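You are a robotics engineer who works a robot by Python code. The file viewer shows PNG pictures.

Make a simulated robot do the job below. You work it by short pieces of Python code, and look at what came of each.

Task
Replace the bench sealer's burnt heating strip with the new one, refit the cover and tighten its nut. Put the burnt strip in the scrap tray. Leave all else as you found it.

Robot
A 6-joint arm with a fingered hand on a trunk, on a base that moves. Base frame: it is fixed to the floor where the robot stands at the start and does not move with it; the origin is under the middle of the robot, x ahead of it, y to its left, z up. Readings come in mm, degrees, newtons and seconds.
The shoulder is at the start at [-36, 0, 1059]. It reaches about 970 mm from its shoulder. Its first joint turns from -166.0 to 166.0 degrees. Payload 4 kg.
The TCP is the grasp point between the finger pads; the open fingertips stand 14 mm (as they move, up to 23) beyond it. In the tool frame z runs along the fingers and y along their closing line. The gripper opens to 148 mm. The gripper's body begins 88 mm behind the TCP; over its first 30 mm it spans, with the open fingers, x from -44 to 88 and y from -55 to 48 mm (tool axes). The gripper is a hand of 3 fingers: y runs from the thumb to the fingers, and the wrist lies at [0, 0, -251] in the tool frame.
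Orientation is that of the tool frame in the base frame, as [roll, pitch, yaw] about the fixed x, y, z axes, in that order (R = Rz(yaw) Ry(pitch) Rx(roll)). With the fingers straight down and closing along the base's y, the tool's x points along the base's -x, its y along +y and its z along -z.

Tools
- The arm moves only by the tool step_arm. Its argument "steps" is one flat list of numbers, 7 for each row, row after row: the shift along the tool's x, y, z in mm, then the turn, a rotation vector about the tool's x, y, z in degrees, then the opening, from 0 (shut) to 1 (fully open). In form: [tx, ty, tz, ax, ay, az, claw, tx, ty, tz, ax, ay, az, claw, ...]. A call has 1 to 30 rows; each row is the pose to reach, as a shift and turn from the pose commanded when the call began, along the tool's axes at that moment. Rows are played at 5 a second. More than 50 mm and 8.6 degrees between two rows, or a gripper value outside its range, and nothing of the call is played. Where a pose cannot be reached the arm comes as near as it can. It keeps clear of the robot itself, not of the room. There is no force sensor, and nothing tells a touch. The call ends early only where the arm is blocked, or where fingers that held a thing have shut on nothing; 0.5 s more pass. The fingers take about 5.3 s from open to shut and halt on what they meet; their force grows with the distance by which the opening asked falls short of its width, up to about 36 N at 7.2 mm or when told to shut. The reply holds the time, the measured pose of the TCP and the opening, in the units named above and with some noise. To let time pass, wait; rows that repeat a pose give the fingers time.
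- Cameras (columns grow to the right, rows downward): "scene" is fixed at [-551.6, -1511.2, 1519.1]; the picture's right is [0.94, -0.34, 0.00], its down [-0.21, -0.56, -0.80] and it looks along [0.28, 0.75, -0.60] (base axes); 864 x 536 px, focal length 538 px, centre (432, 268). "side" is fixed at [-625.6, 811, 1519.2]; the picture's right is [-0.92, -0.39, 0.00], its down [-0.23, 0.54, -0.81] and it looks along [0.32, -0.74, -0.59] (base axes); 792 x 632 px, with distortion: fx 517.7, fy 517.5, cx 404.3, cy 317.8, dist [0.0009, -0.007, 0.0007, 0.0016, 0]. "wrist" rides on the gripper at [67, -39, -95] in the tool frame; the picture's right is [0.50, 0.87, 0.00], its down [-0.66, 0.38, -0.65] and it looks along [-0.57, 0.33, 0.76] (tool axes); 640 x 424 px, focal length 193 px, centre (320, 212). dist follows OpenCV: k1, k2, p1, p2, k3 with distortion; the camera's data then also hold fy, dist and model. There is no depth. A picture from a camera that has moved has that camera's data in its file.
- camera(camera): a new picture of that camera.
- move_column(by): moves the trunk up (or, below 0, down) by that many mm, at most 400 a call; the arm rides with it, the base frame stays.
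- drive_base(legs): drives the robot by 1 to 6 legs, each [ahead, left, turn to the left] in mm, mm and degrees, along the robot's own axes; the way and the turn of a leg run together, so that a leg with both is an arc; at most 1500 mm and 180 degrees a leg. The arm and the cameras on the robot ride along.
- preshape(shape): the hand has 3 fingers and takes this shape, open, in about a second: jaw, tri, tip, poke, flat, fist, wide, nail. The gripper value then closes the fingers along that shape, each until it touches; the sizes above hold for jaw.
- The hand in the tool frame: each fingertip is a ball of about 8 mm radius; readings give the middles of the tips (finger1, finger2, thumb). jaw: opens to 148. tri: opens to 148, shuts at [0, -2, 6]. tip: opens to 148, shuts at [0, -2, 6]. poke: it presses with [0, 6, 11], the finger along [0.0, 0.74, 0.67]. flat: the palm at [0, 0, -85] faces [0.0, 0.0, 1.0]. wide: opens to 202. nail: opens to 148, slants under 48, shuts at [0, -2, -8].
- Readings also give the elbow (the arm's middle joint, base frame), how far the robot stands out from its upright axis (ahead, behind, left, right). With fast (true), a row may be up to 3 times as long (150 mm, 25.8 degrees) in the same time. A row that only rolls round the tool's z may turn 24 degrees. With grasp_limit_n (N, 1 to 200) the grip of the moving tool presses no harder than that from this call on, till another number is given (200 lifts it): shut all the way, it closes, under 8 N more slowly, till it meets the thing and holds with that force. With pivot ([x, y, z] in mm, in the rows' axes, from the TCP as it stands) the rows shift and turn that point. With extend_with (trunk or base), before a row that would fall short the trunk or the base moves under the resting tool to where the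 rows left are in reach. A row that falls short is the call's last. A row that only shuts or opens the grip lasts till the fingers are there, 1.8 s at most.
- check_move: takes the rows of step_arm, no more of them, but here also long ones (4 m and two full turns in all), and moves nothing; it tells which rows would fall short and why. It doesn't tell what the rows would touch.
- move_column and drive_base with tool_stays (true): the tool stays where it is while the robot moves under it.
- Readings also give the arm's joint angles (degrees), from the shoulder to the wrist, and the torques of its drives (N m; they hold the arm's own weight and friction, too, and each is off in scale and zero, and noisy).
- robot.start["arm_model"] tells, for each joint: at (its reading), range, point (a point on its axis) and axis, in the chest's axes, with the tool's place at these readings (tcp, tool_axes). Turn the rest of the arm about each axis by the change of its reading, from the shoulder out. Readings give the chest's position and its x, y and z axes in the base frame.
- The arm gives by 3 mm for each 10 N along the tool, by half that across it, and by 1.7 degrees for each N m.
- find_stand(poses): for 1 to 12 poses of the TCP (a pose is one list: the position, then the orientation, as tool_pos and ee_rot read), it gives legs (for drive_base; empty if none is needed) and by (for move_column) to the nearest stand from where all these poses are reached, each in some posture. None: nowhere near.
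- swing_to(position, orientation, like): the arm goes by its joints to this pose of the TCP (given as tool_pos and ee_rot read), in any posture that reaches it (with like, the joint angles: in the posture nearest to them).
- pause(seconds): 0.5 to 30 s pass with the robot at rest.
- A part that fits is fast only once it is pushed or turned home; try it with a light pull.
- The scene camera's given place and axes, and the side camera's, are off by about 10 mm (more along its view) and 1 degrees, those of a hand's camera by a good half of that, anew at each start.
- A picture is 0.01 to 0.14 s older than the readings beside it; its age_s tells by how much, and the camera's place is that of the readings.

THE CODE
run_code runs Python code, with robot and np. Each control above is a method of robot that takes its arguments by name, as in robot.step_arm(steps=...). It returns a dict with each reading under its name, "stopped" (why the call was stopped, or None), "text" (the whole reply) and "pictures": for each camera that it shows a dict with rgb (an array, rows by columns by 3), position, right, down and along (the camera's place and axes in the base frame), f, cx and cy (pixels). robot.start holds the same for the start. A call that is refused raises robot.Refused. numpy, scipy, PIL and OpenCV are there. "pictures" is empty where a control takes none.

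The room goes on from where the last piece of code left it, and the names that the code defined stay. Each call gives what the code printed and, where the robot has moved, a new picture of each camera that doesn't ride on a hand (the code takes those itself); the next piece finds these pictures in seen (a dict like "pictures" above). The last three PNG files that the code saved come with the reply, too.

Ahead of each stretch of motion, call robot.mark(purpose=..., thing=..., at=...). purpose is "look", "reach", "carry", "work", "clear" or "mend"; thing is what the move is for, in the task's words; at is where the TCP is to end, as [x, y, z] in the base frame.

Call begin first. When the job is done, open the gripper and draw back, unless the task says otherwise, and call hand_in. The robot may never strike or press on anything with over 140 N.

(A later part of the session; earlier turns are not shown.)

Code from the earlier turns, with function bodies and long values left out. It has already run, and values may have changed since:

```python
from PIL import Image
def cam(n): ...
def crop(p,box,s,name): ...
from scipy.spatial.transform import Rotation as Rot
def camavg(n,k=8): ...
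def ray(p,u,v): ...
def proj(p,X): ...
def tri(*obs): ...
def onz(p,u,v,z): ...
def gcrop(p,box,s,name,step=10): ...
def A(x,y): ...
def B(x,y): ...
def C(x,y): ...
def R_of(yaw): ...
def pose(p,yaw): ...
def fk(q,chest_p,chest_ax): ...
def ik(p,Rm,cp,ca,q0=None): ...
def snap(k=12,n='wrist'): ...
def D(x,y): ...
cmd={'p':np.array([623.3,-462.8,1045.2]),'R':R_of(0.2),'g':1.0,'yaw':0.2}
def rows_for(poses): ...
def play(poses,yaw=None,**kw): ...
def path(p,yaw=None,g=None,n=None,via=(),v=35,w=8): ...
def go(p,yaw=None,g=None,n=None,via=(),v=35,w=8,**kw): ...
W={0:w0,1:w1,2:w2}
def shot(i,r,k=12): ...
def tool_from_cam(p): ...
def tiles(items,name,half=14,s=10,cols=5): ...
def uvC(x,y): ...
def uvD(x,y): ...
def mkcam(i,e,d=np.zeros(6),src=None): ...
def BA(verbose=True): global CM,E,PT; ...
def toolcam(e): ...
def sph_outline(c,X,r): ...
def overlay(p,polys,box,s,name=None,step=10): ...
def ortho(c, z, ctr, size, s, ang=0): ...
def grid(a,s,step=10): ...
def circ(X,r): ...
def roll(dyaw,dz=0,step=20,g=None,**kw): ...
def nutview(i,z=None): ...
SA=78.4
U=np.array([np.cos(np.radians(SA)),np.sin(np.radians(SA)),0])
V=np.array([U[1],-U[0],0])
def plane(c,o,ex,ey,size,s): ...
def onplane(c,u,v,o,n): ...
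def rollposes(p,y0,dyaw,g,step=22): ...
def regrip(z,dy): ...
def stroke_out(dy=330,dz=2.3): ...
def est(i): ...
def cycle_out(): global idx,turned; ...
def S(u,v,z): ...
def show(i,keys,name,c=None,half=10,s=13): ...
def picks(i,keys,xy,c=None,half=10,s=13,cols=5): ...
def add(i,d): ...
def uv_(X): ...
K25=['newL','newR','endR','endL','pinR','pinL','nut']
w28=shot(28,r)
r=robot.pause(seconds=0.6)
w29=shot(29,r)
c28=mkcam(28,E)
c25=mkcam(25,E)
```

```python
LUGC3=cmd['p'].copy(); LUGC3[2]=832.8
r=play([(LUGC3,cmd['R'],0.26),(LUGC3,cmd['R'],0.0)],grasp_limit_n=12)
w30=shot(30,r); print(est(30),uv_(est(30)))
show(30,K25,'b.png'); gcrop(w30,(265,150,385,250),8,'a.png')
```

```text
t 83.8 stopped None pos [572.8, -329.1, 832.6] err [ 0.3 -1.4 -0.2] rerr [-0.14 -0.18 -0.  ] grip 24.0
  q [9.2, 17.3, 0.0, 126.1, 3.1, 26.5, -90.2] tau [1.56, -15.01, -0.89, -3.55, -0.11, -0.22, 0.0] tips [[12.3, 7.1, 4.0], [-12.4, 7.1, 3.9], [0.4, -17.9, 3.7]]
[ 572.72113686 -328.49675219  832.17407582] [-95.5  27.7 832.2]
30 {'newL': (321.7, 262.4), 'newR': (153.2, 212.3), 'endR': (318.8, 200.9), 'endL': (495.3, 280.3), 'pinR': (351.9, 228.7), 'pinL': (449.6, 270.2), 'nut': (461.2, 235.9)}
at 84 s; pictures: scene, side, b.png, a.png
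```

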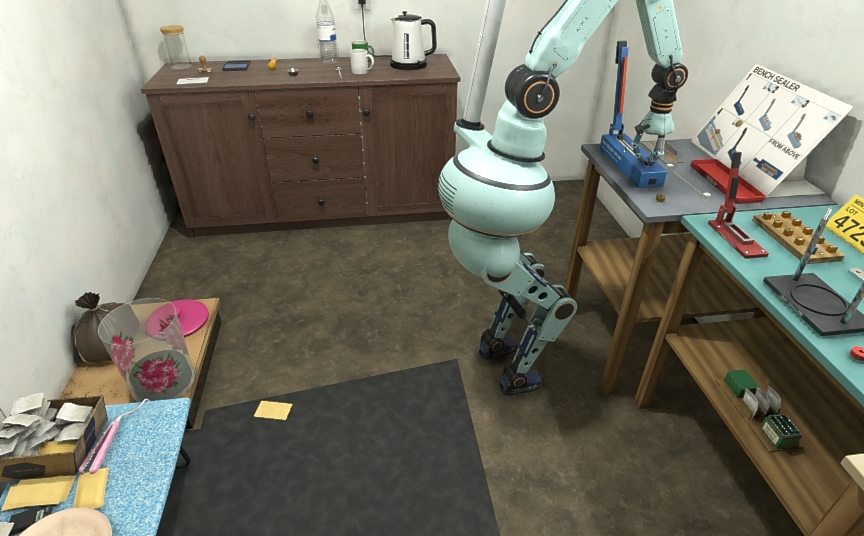

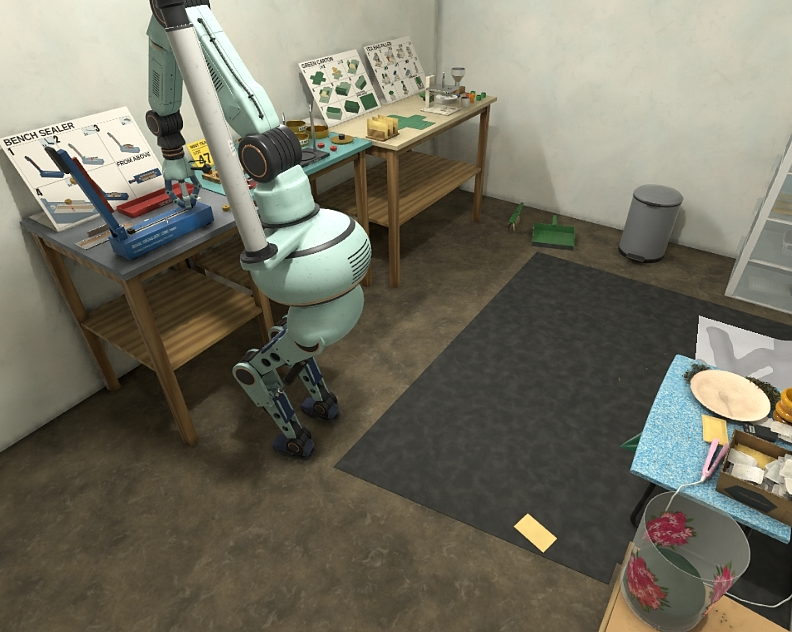

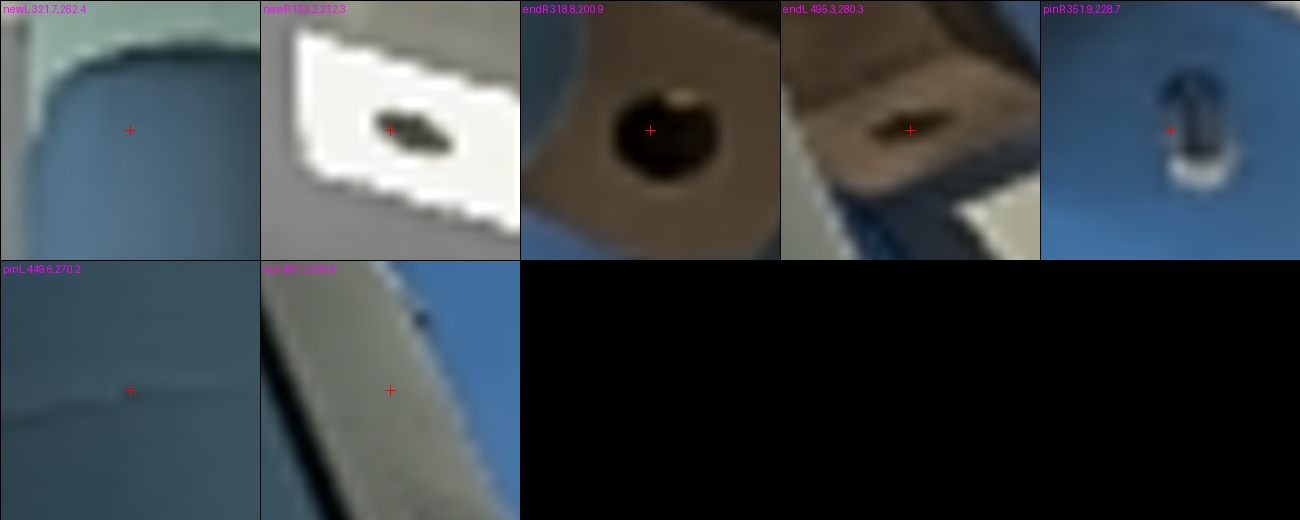

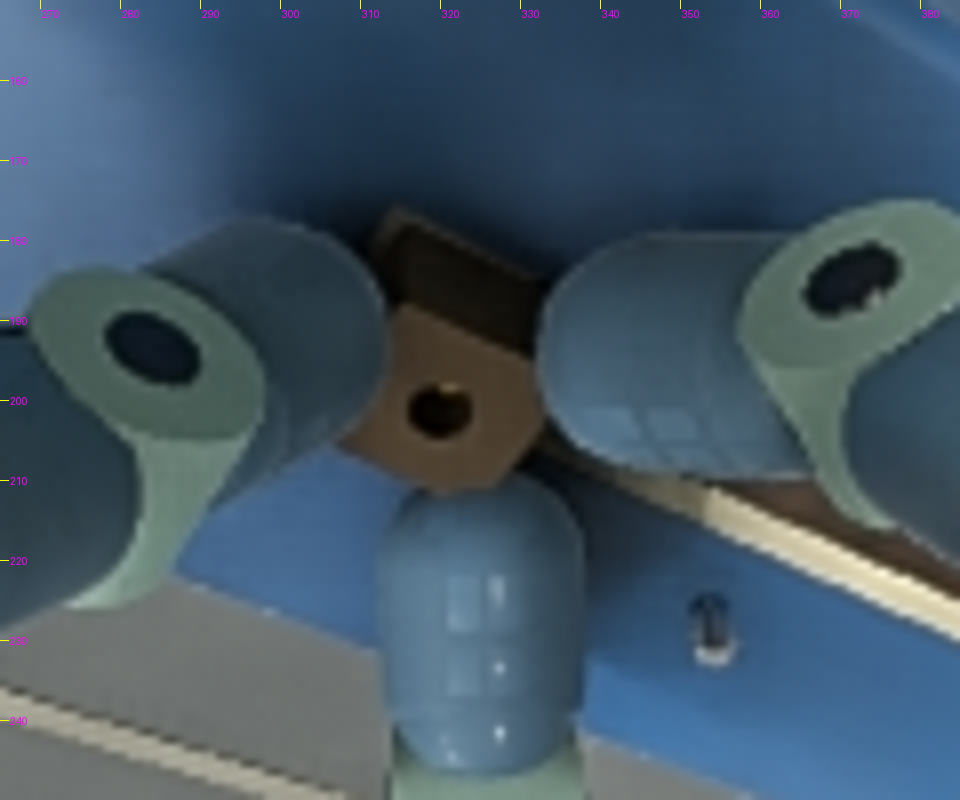

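```python
robot.mark(purpose='carry',thing="burnt heating strip",at=[800,-530,780])
r=play([(LUGC3+[0,0,dz],cmd['R'],0.0) for dz in (2,4,6)])
w31=shot(31,r); print(est(31),uv_(est(31)))
show(31,K25,'b.png'); gcrop(w31,(265,150,385,250),8,'a.png')
tiles([(f'{i}',W[i],495,280) for i in (30,31)],'c.png',half=20,s=12,cols=2)
```

```text
t 84.7 stopped None pos [571.8, -329.5, 837.9] err [-0.7 -1.8 -0.9] rerr [-0.14 -0.18 -0.  ] grip 24.3
  q [9.2, 16.5, 0.0, 126.0, 3.0, 27.5, -90.0] tau [1.09, -14.99, -0.84, -3.97, -0.09, -0.02, 0.0] tips [[12.3, 7.1, 4.0], [-12.4, 7.1, 3.9], [0.4, -17.9, 3.7]]
[ 572.25415727 -328.98746454  837.90693133] [-96.1  27.3 837.9]
31 {'newL': (322.5, 258.8), 'newR': (158.2, 208.9), 'endR': (320.5, 196.0), 'endL': (492.0, 275.0), 'pinR': (352.3, 223.8), 'pinL': (447.5, 265.1), 'nut': (457.8, 230.2)}
at 85 s; pictures: scene, side, b.png, a.png, c.png
```

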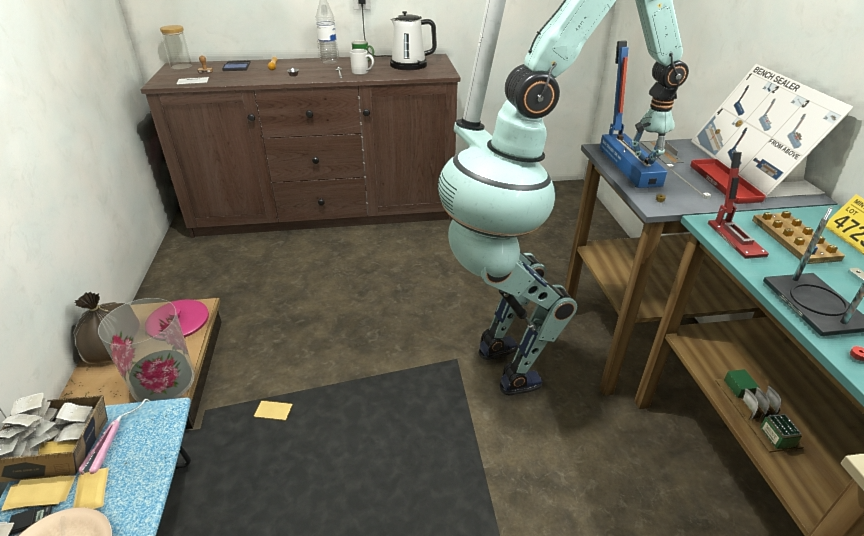

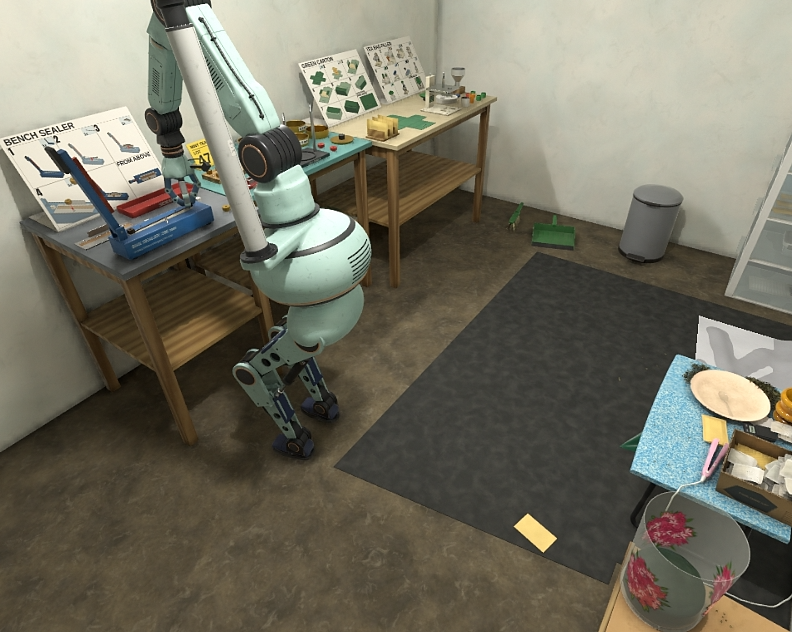

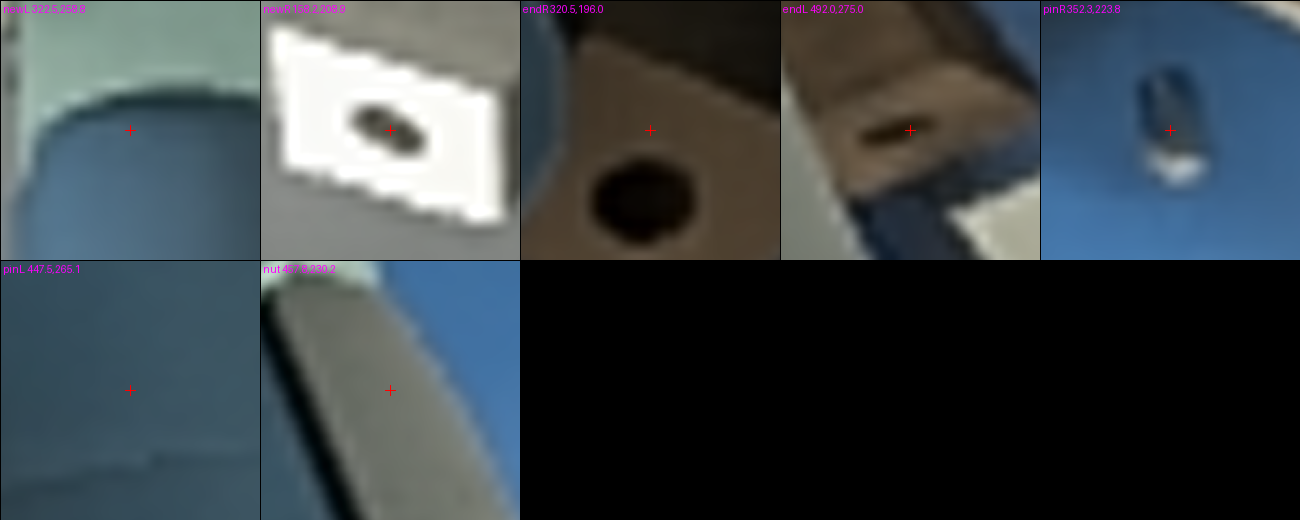

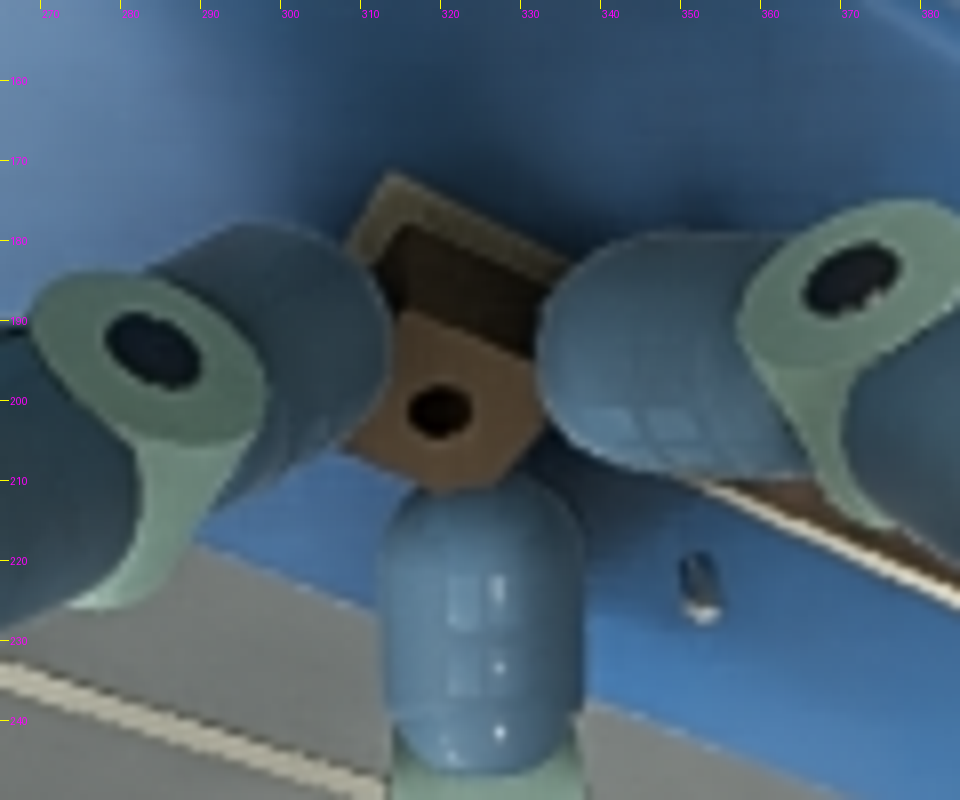

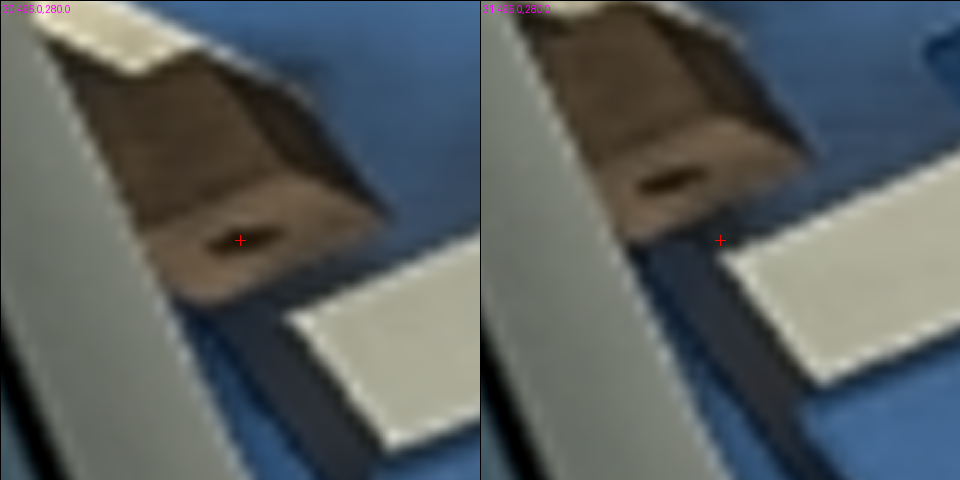

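```python
def Rtilt(yaw,tilt): return R_of(yaw)*Rot.from_euler('x',-tilt,degrees=True)   # tilt>0 raises tool +y
print(Rtilt(SA-90,3).apply([0,1,0]))
p=cmd['p'].copy()
r=play([(p,Rtilt(SA-90,a),0.0) for a in (0.3,1,2,3)],grasp_limit_n=22)
w32=shot(32,r); print(est(32),uv_(est(32)))
show(32,K25,'b.png'); gcrop(w32,(265,150,385,250),8,'a.png')
tiles([(f'{i}',W[i],490,275) for i in (30,31,32)],'c.png',half=22,s=10,cols=3)
```

```text
[0.20080235 0.97823278 0.05233596]
t 86.0 stopped None pos [571.7, -329.7, 839.2] err [-0.8 -2.   0.4] rerr [-0.18 -0.37 -0.  ] grip 20.4
  q [11.3, 16.3, 0.0, 126.3, 10.6, 27.6, -98.6] tau [1.5, -13.99, -0.89, -3.09, 0.12, -0.26, 0.0] tips [[9.0, 4.0, 1.3], [-9.9, 5.9, 3.3], [-0.1, -12.4, 2.3]]
[ 572.26324104 -329.45368246  839.34192291] [-96.5  27.4 839.3]
32 {'newL': (321.5, 254.4), 'newR': (153.3, 211.2), 'endR': (321.3, 193.9), 'endL': (485.6, 263.4), 'pinR': (352.2, 219.8), 'pinL': (443.6, 255.8), 'nut': (454.5, 222.5)}
at 86 s; pictures: scene, side, b.png, a.png, c.png
```

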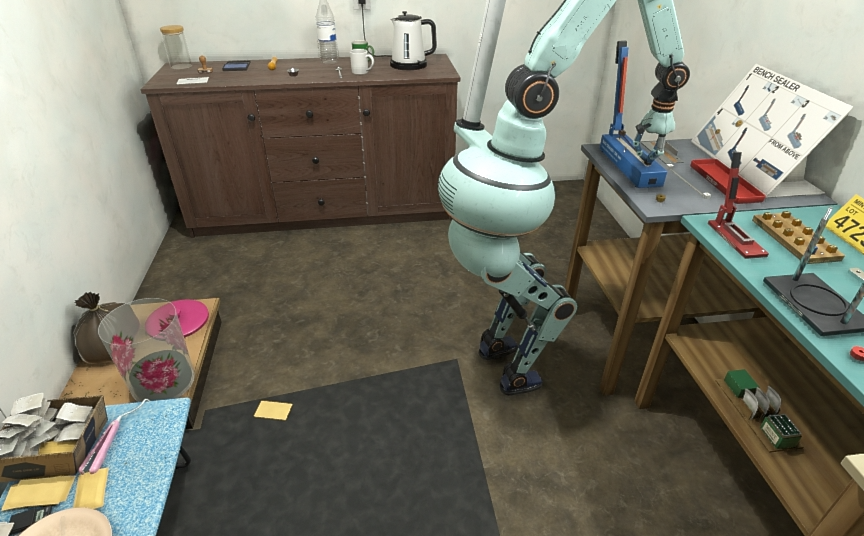

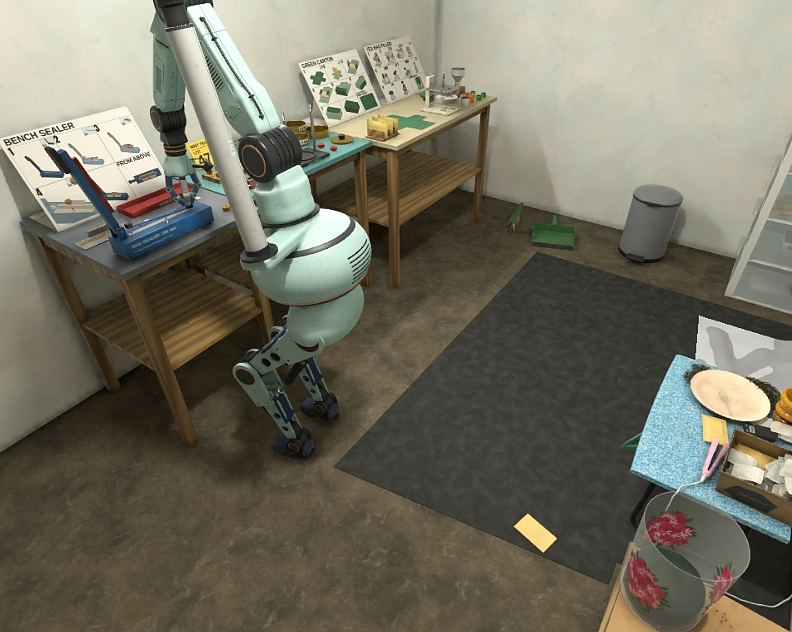

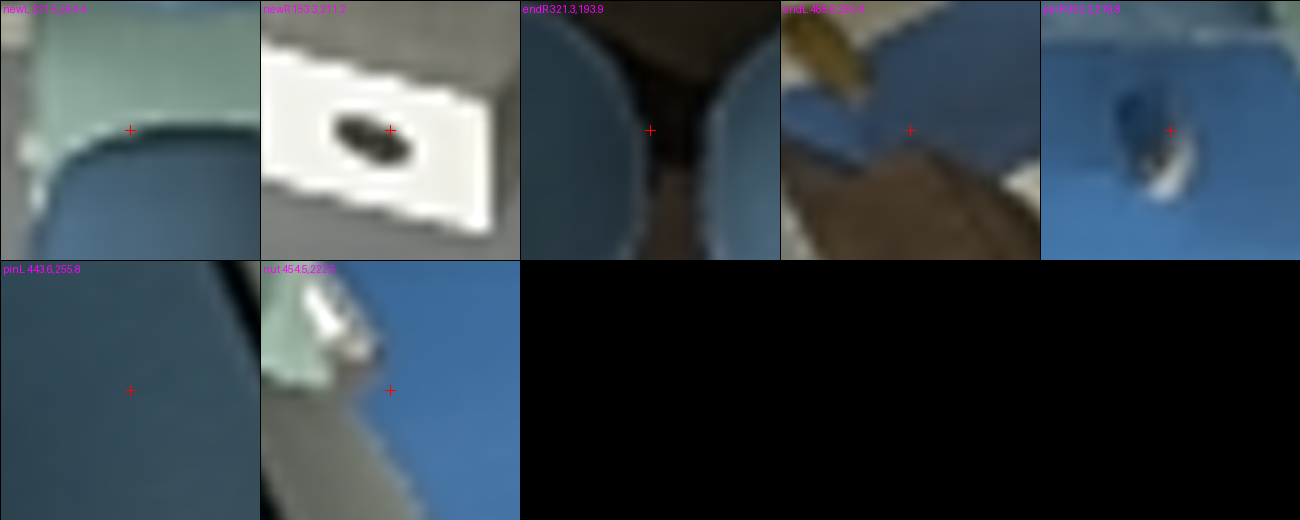

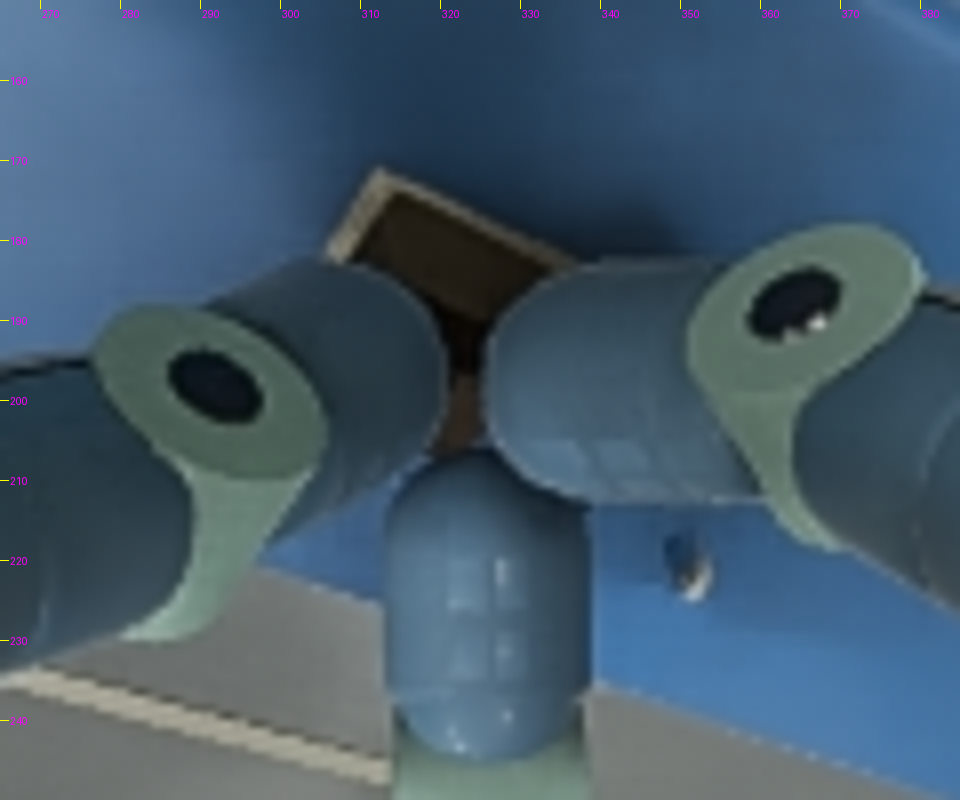

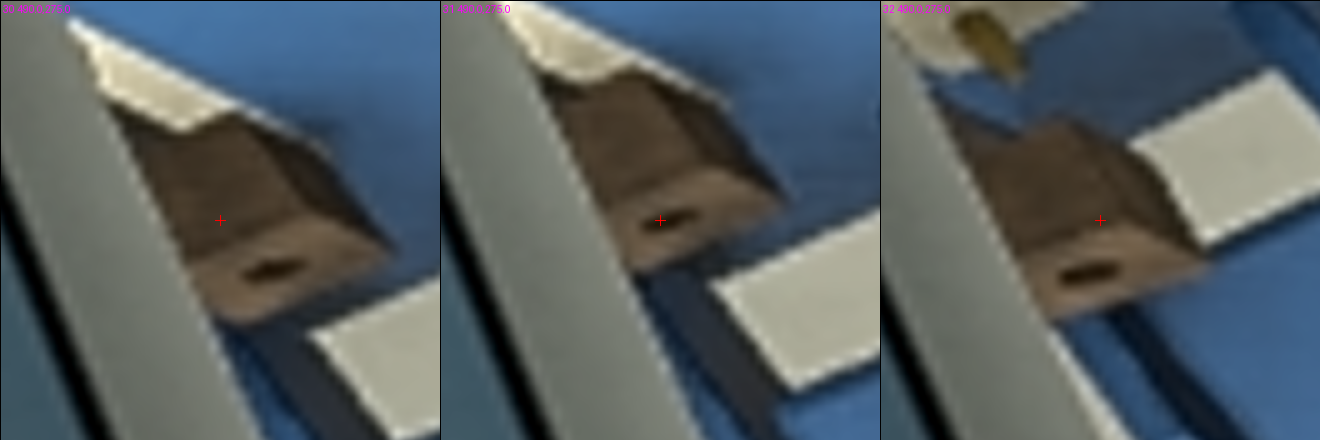

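```python
def onsphere(c,u,v,ctr,L):
    o,d=ray(c,u,v); b=(o-ctr)@d; t_=-b+np.sqrt(b*b-((o-ctr)@(o-ctr)-L*L)); return o+d*t_
c=mkcam(32,E)
X=onsphere(c,489.0,280.3,PT['endR']-0.8*U,200.4); print('far lug',uv_(X))
print('pin tip',uv_(onplane(c,481.8,260.7,PT['endL'],U)),'pin base',uv_(onplane(c,476.8,255.0,PT['endL'],U)))
sc=camavg('scene'); crop(sc,(600,115,680,185),12,'b.png'); sd=camavg('side'); crop(sd,(115,180,215,255),11,'a.png'); crop(w32,(0,0,640,424),2,'c.png')
```

```text
far lug [ 98.8  34.5 843.9]
pin tip [100.5  29.  823.8] pin base [100.4  29.4 816.2]
at 86 s; pictures: b.png, a.png, c.png
```

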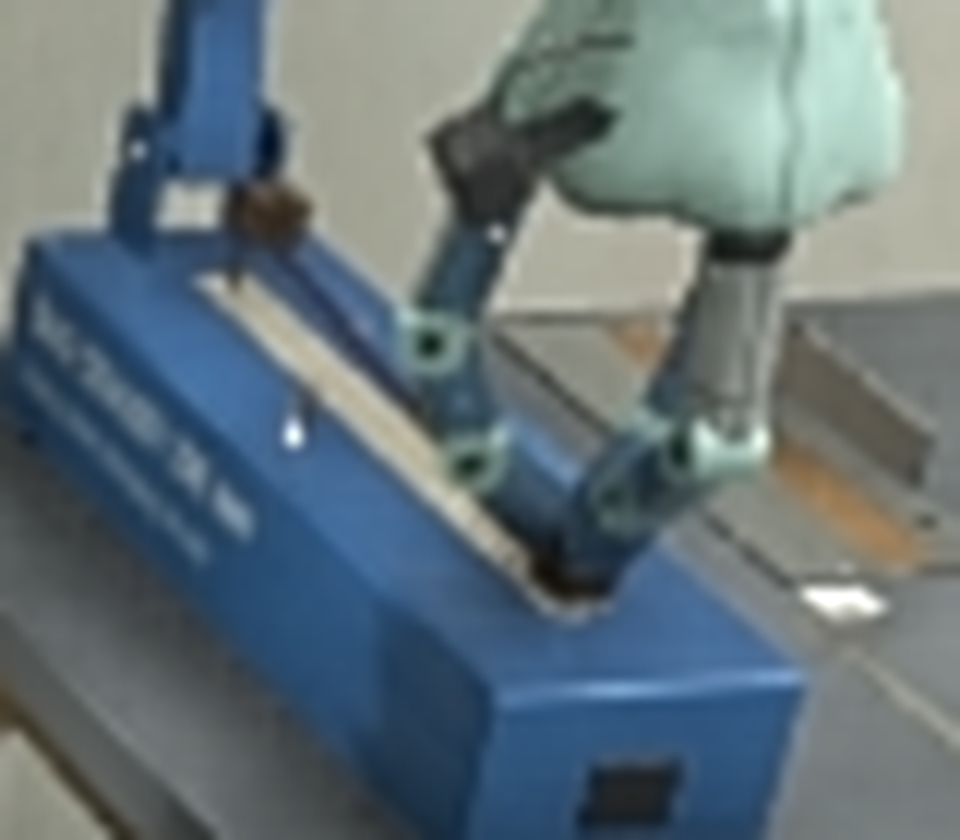

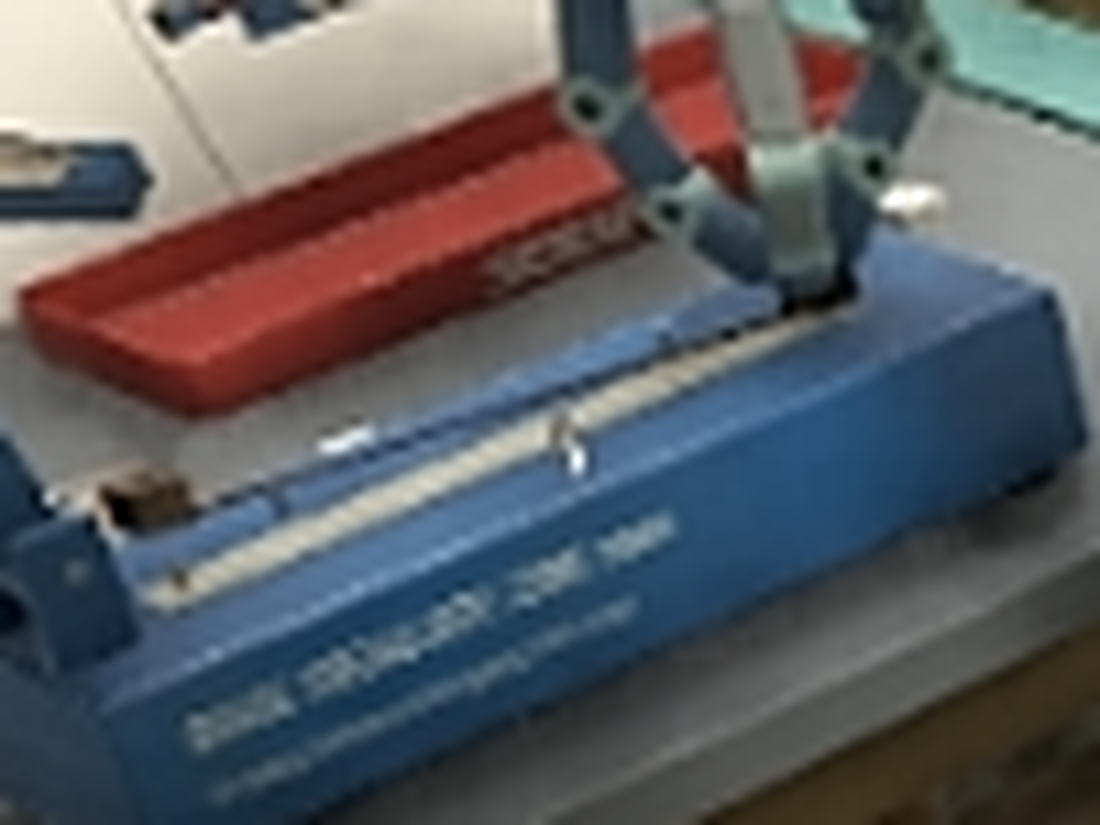

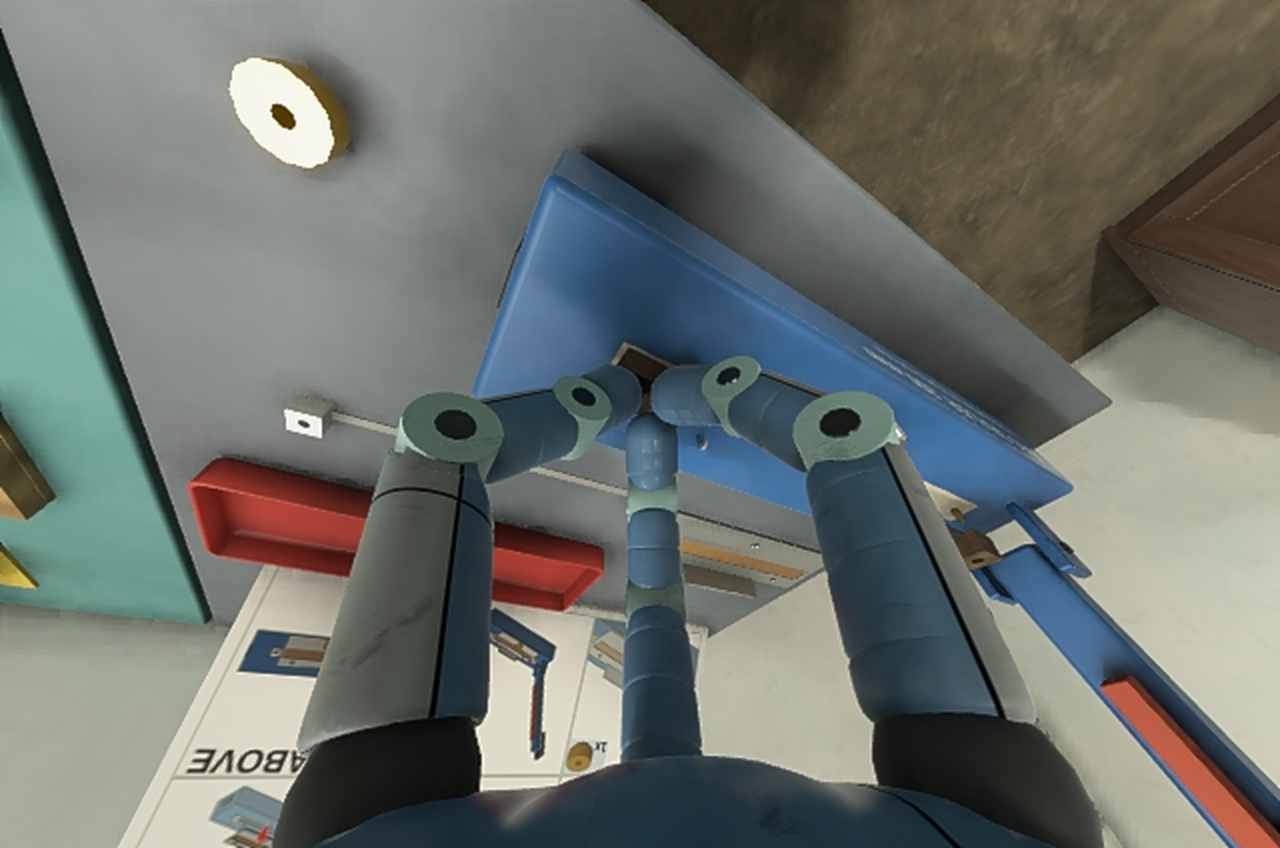

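```python
robot.mark(purpose='mend',thing="burnt heating strip",at=[572,-329,839])
p=cmd['p'].copy()
r=play([(p,Rtilt(SA-90+b,a),0.0) for a,b in ((2.6,0.8),(1.8,1.5),(0.9,1.6),(0,1.6))],yaw=SA-90+1.6)
w33=shot(33,r); print(est(33),uv_(est(33)))
gcrop(w33,(265,150,385,250),8,'a.png')
gcrop(w33,(460,245,520,300),16,'c.png')
```

```text
t 87.0 stopped None pos [572.3, -328.1, 838.7] err [-0.2 -0.4 -0.1] rerr [ 0.23  0.16 -0.1 ] grip 20.3
  q [9.3, 16.5, 0.0, 125.8, 3.7, 28.0, -92.1] tau [2.1, -14.18, -0.77, -4.58, -0.24, -0.51, -0.1] tips [[9.0, 4.0, 1.3], [-9.9, 5.9, 3.3], [0.2, -12.7, 2.7]]
[ 572.40132996 -327.99665216  838.69617474] [-95.1  27.3 838.7]
at 87 s; pictures: scene, side, a.png, c.png
```

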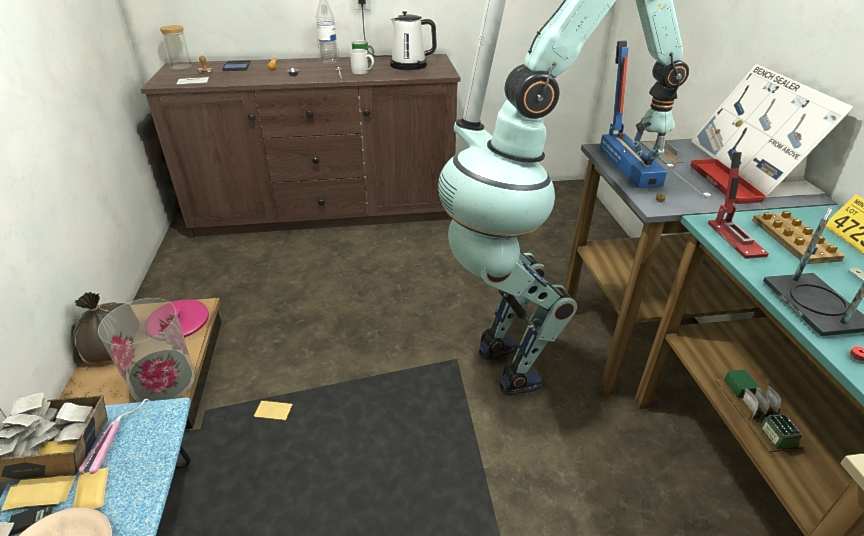

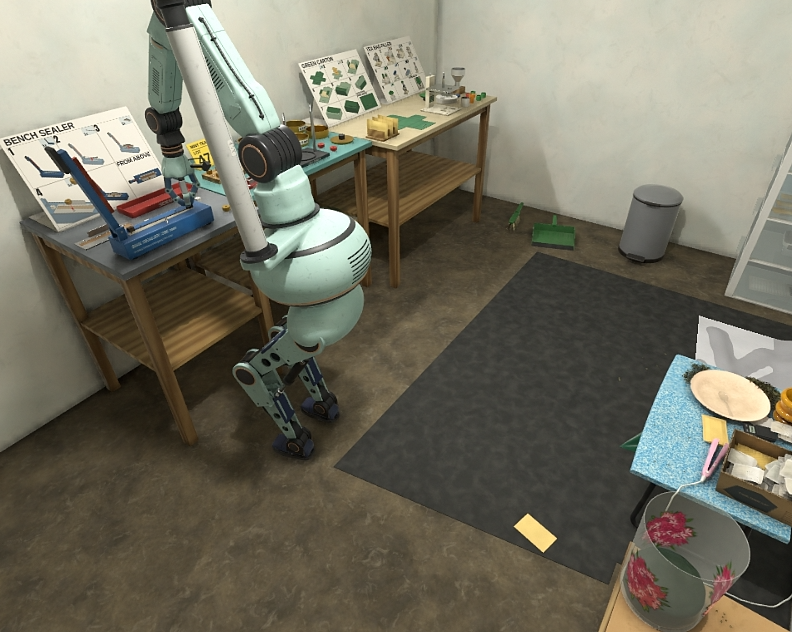

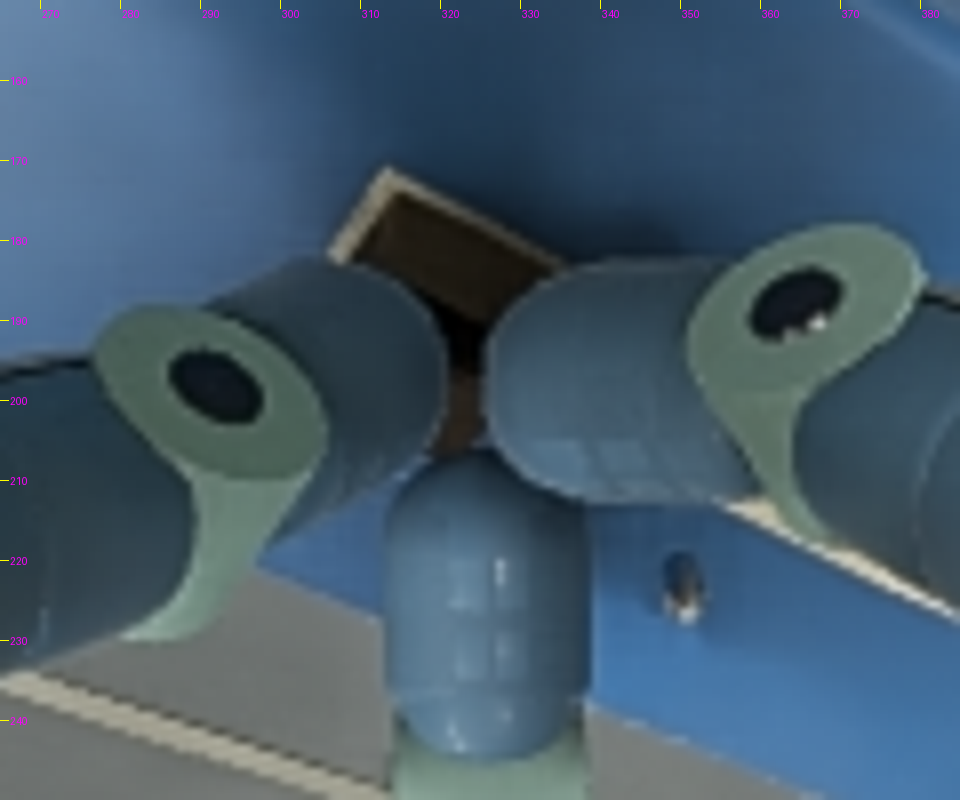

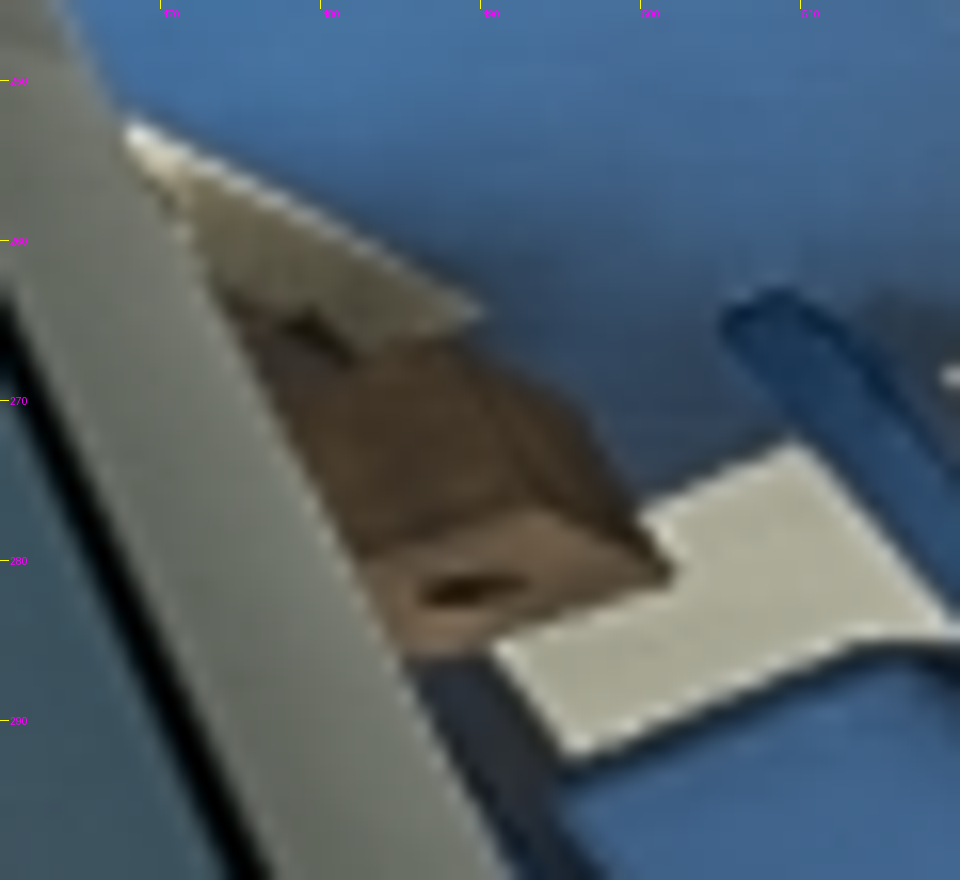

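```python
c=mkcam(33,E)
X=onsphere(c,489.5,281.8,PT['endR'],200.4); print('far lug',uv_(X))
print('pin base',uv_(onplane(c,478.8,265.0,PT['endL'],U)),'bed corner',uv_(onz(c,490.5,264.5,816.5)))
```

```text
far lug [100.3  28.6 834.7]
pin base [100.4  27.3 815.7] bed corner [109.   20.  816.5]
at 87 s; pictures: none, as the robot has not moved
```

```python
r=play([(cmd['p'],cmd['R'],0.28),(cmd['p']+[0,0,8],cmd['R'],0.3)])
MID=S(-2,27.7,0)
robot.mark(purpose='reach',thing="burnt heating strip",at=[590,-236,818])
r=go(S(-2,25.5,875)-[0.2,-1.0,0],SA,0.45,via=[cmd['p']+[0,0,35]],v=30)
w34=shot(34,r); print(uv_(est(34))); crop(w34,(0,0,640,424),2,'a.png')
r=robot.preshape(shape='nail'); print(r['text']); cmd['g']=1.0
w35=shot(35,r); crop(w35,(0,0,640,424),2,'c.png')
```

```text
t 88.5 stopped None pos [573.4, -328.6, 846.5] err [ 0.9 -0.9 -0.3] rerr [ 0.21  0.06 -0.2 ] grip 44.2
  q [9.4, 15.5, 0.0, 125.6, 3.6, 29.1, -92.1] tau [0.9, -14.34, -0.86, -3.63, 0.1, -0.14, -0.01] tips [[25.9, 14.5, 5.3], [-25.7, 15.5, 6.1], [0.0, -29.5, 6.5]]
t 91.4 stopped None pos [589.4, -238.2, 874.7] err [ 0.2 -2.7 -0.3] rerr [-0.33 -0.14 -0.1 ] grip 65.7
  q [-4.5, 13.0, 0.0, 122.7, -2.0, 34.2, -162.1] tau [0.83, -14.01, -0.91, -5.0, 0.15, -0.19, -0.04] tips [[35.8, 21.1, 6.7], [-35.8, 20.9, 6.9], [-0.7, -40.1, 6.0]]
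[ -3.1  25.8 874.4]
clock: 92.3
tool_pos: [589.8, -238.3, 874.5]
ee_rot: [-179.8, -0.1, -101.9]
grip_width: 144.5
shape: nail
fingertips: [[70.2, 41.0, 5.4], [-70.2, 41.2, 5.9], [-0.5, -81.6, 6.1]]
joint angles: [-4.4, 13.0, 0.0, 122.7, -1.8, 34.2, -162.1]
joint torques: [0.52, -14.95, -0.86, -4.33, 0.09, -0.11, -0.01]
elbow: [361.2, -258.0, 1388.4]
trunk travel left (down, up): [-211.0, 106.0]
robot x, y, heading: [218.7, -266.1, 0.3]
stands out: [463.0, 306.0, 362.0, 260.0]
chest position: [153.7, -268.6, 1064.9]
chest axes: [[0.9846, 0.0032, -0.1745], [-0.0032, 1.0, 0.0], [0.1745, 0.0006, 0.9846]]
at 92 s; pictures: scene, side, a.png, c.png
```

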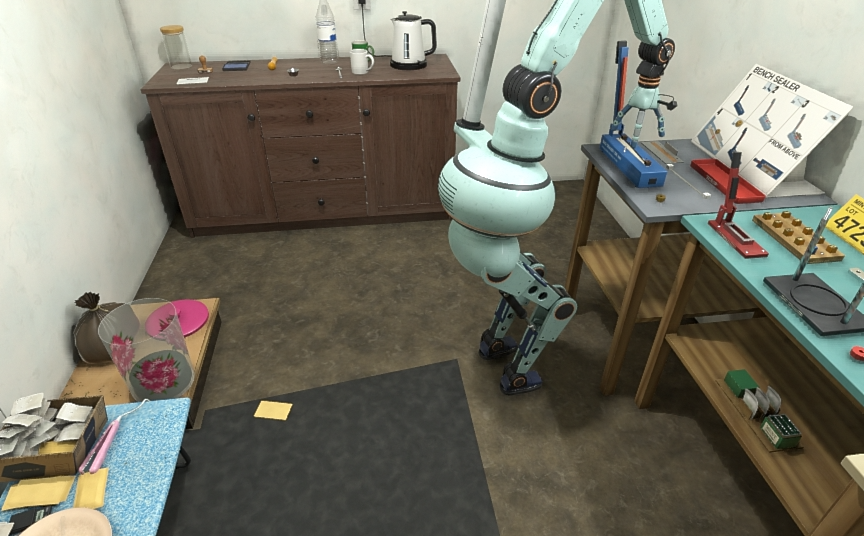

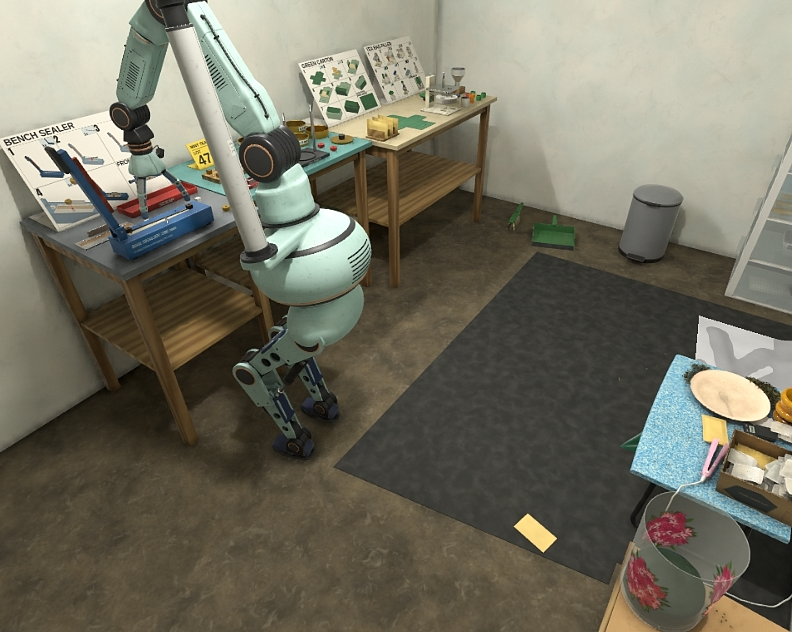

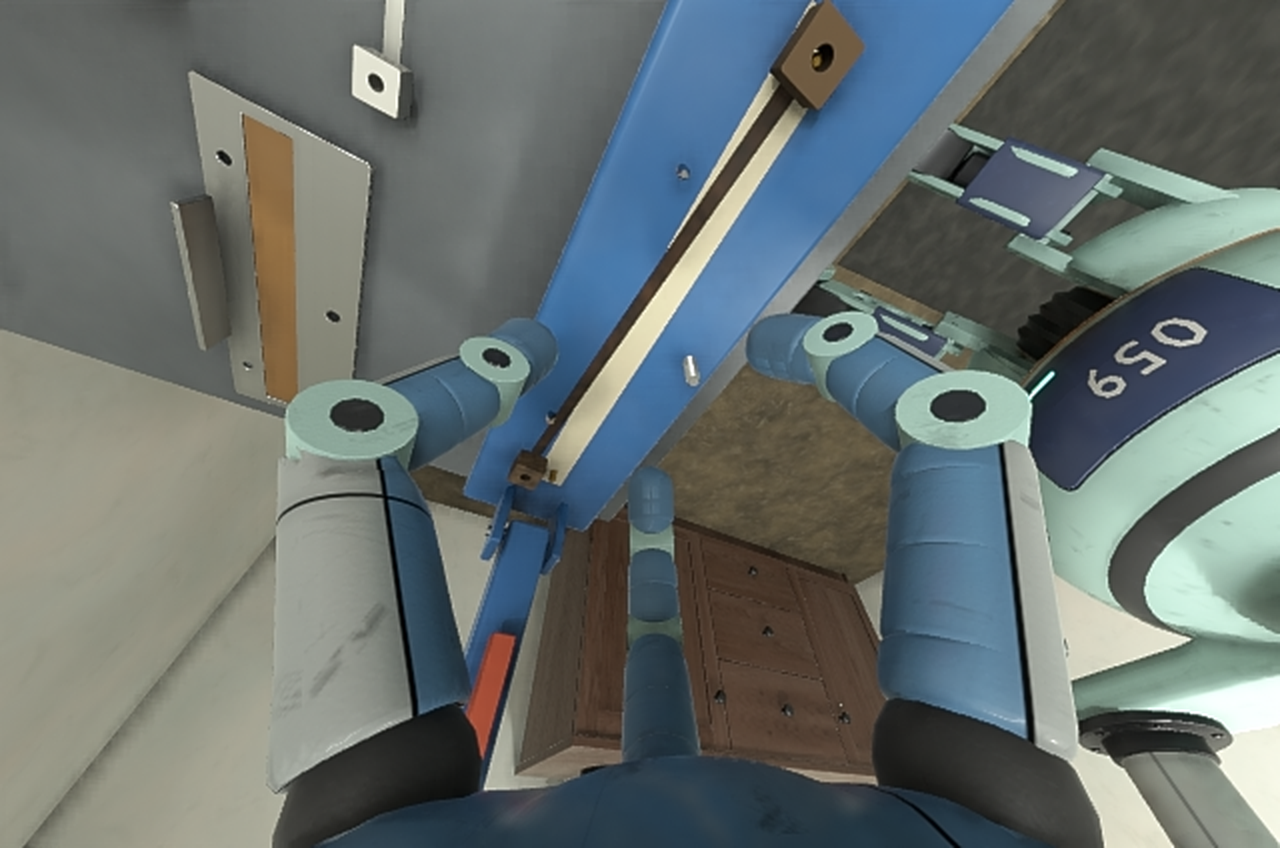

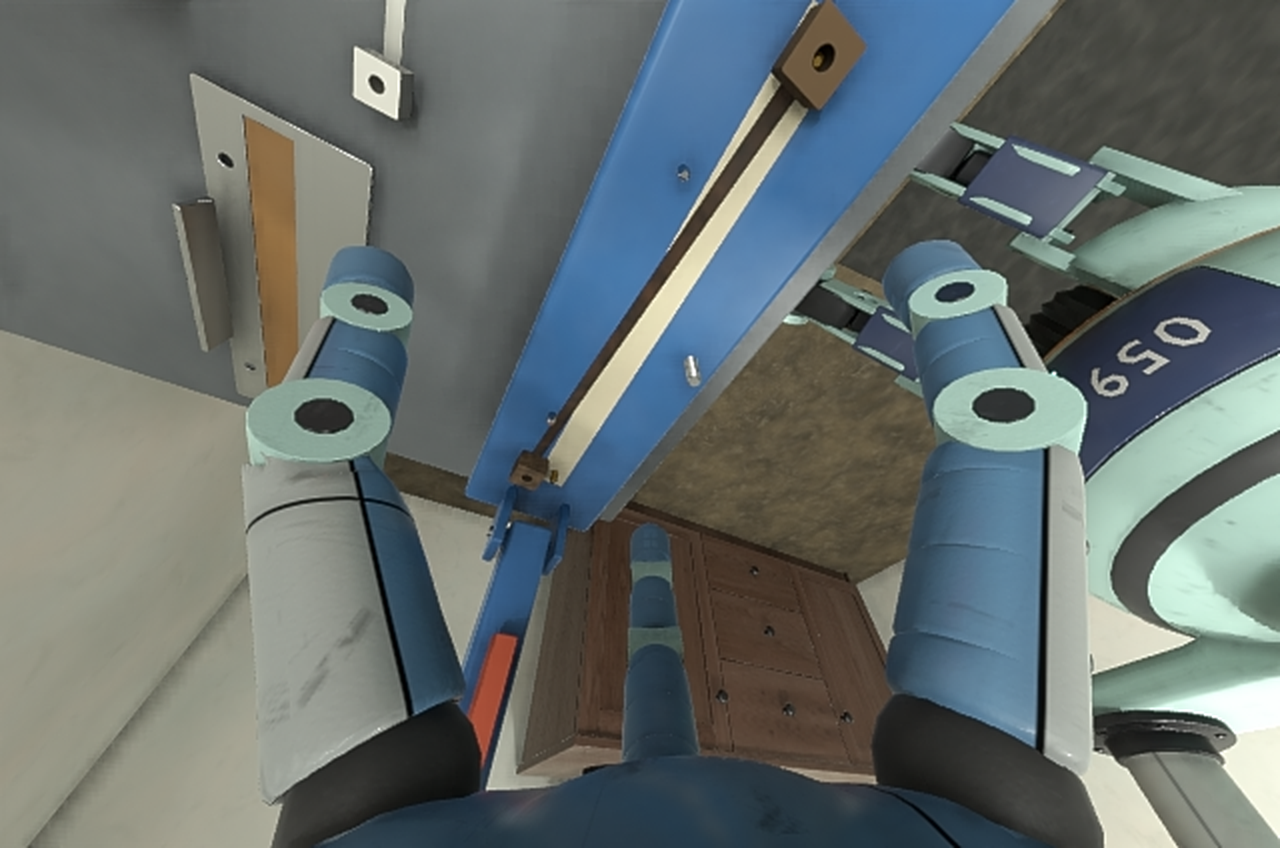

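```python
gcrop(w34,(245,195,295,255),18,'a.png',5)
PT['stud']=S(0.3,0.4,832.5); PT['spinL']=S(100.3,27.7,824); PT['spinR']=S(-100,27.7,824); PT['cpinR']=S(-60,44.6,822);PT['cpinL']=S(60.4,44.6,822)
K34=['newL','endR','stud','spinL','spinR','cpinR','cpinL']
show(34,K34,'b.png')
c=mkcam(34,E)
Image.fromarray(grid(ortho(c,816.8,S(0,27.7,0),(250,100),5.5,SA+180),5.5,10)).save('c.png')
```

```text
34 {'newL': (189.1, 42.5), 'endR': (412.9, 29.4), 'stud': (348.3, 190.7), 'spinL': (276.8, 240.9), 'spinR': (410.1, 29.8), 'cpinR': (343.7, 86.1), 'cpinL': (275.8, 210.7)}
at 92 s; pictures: a.png, b.png, c.png
```

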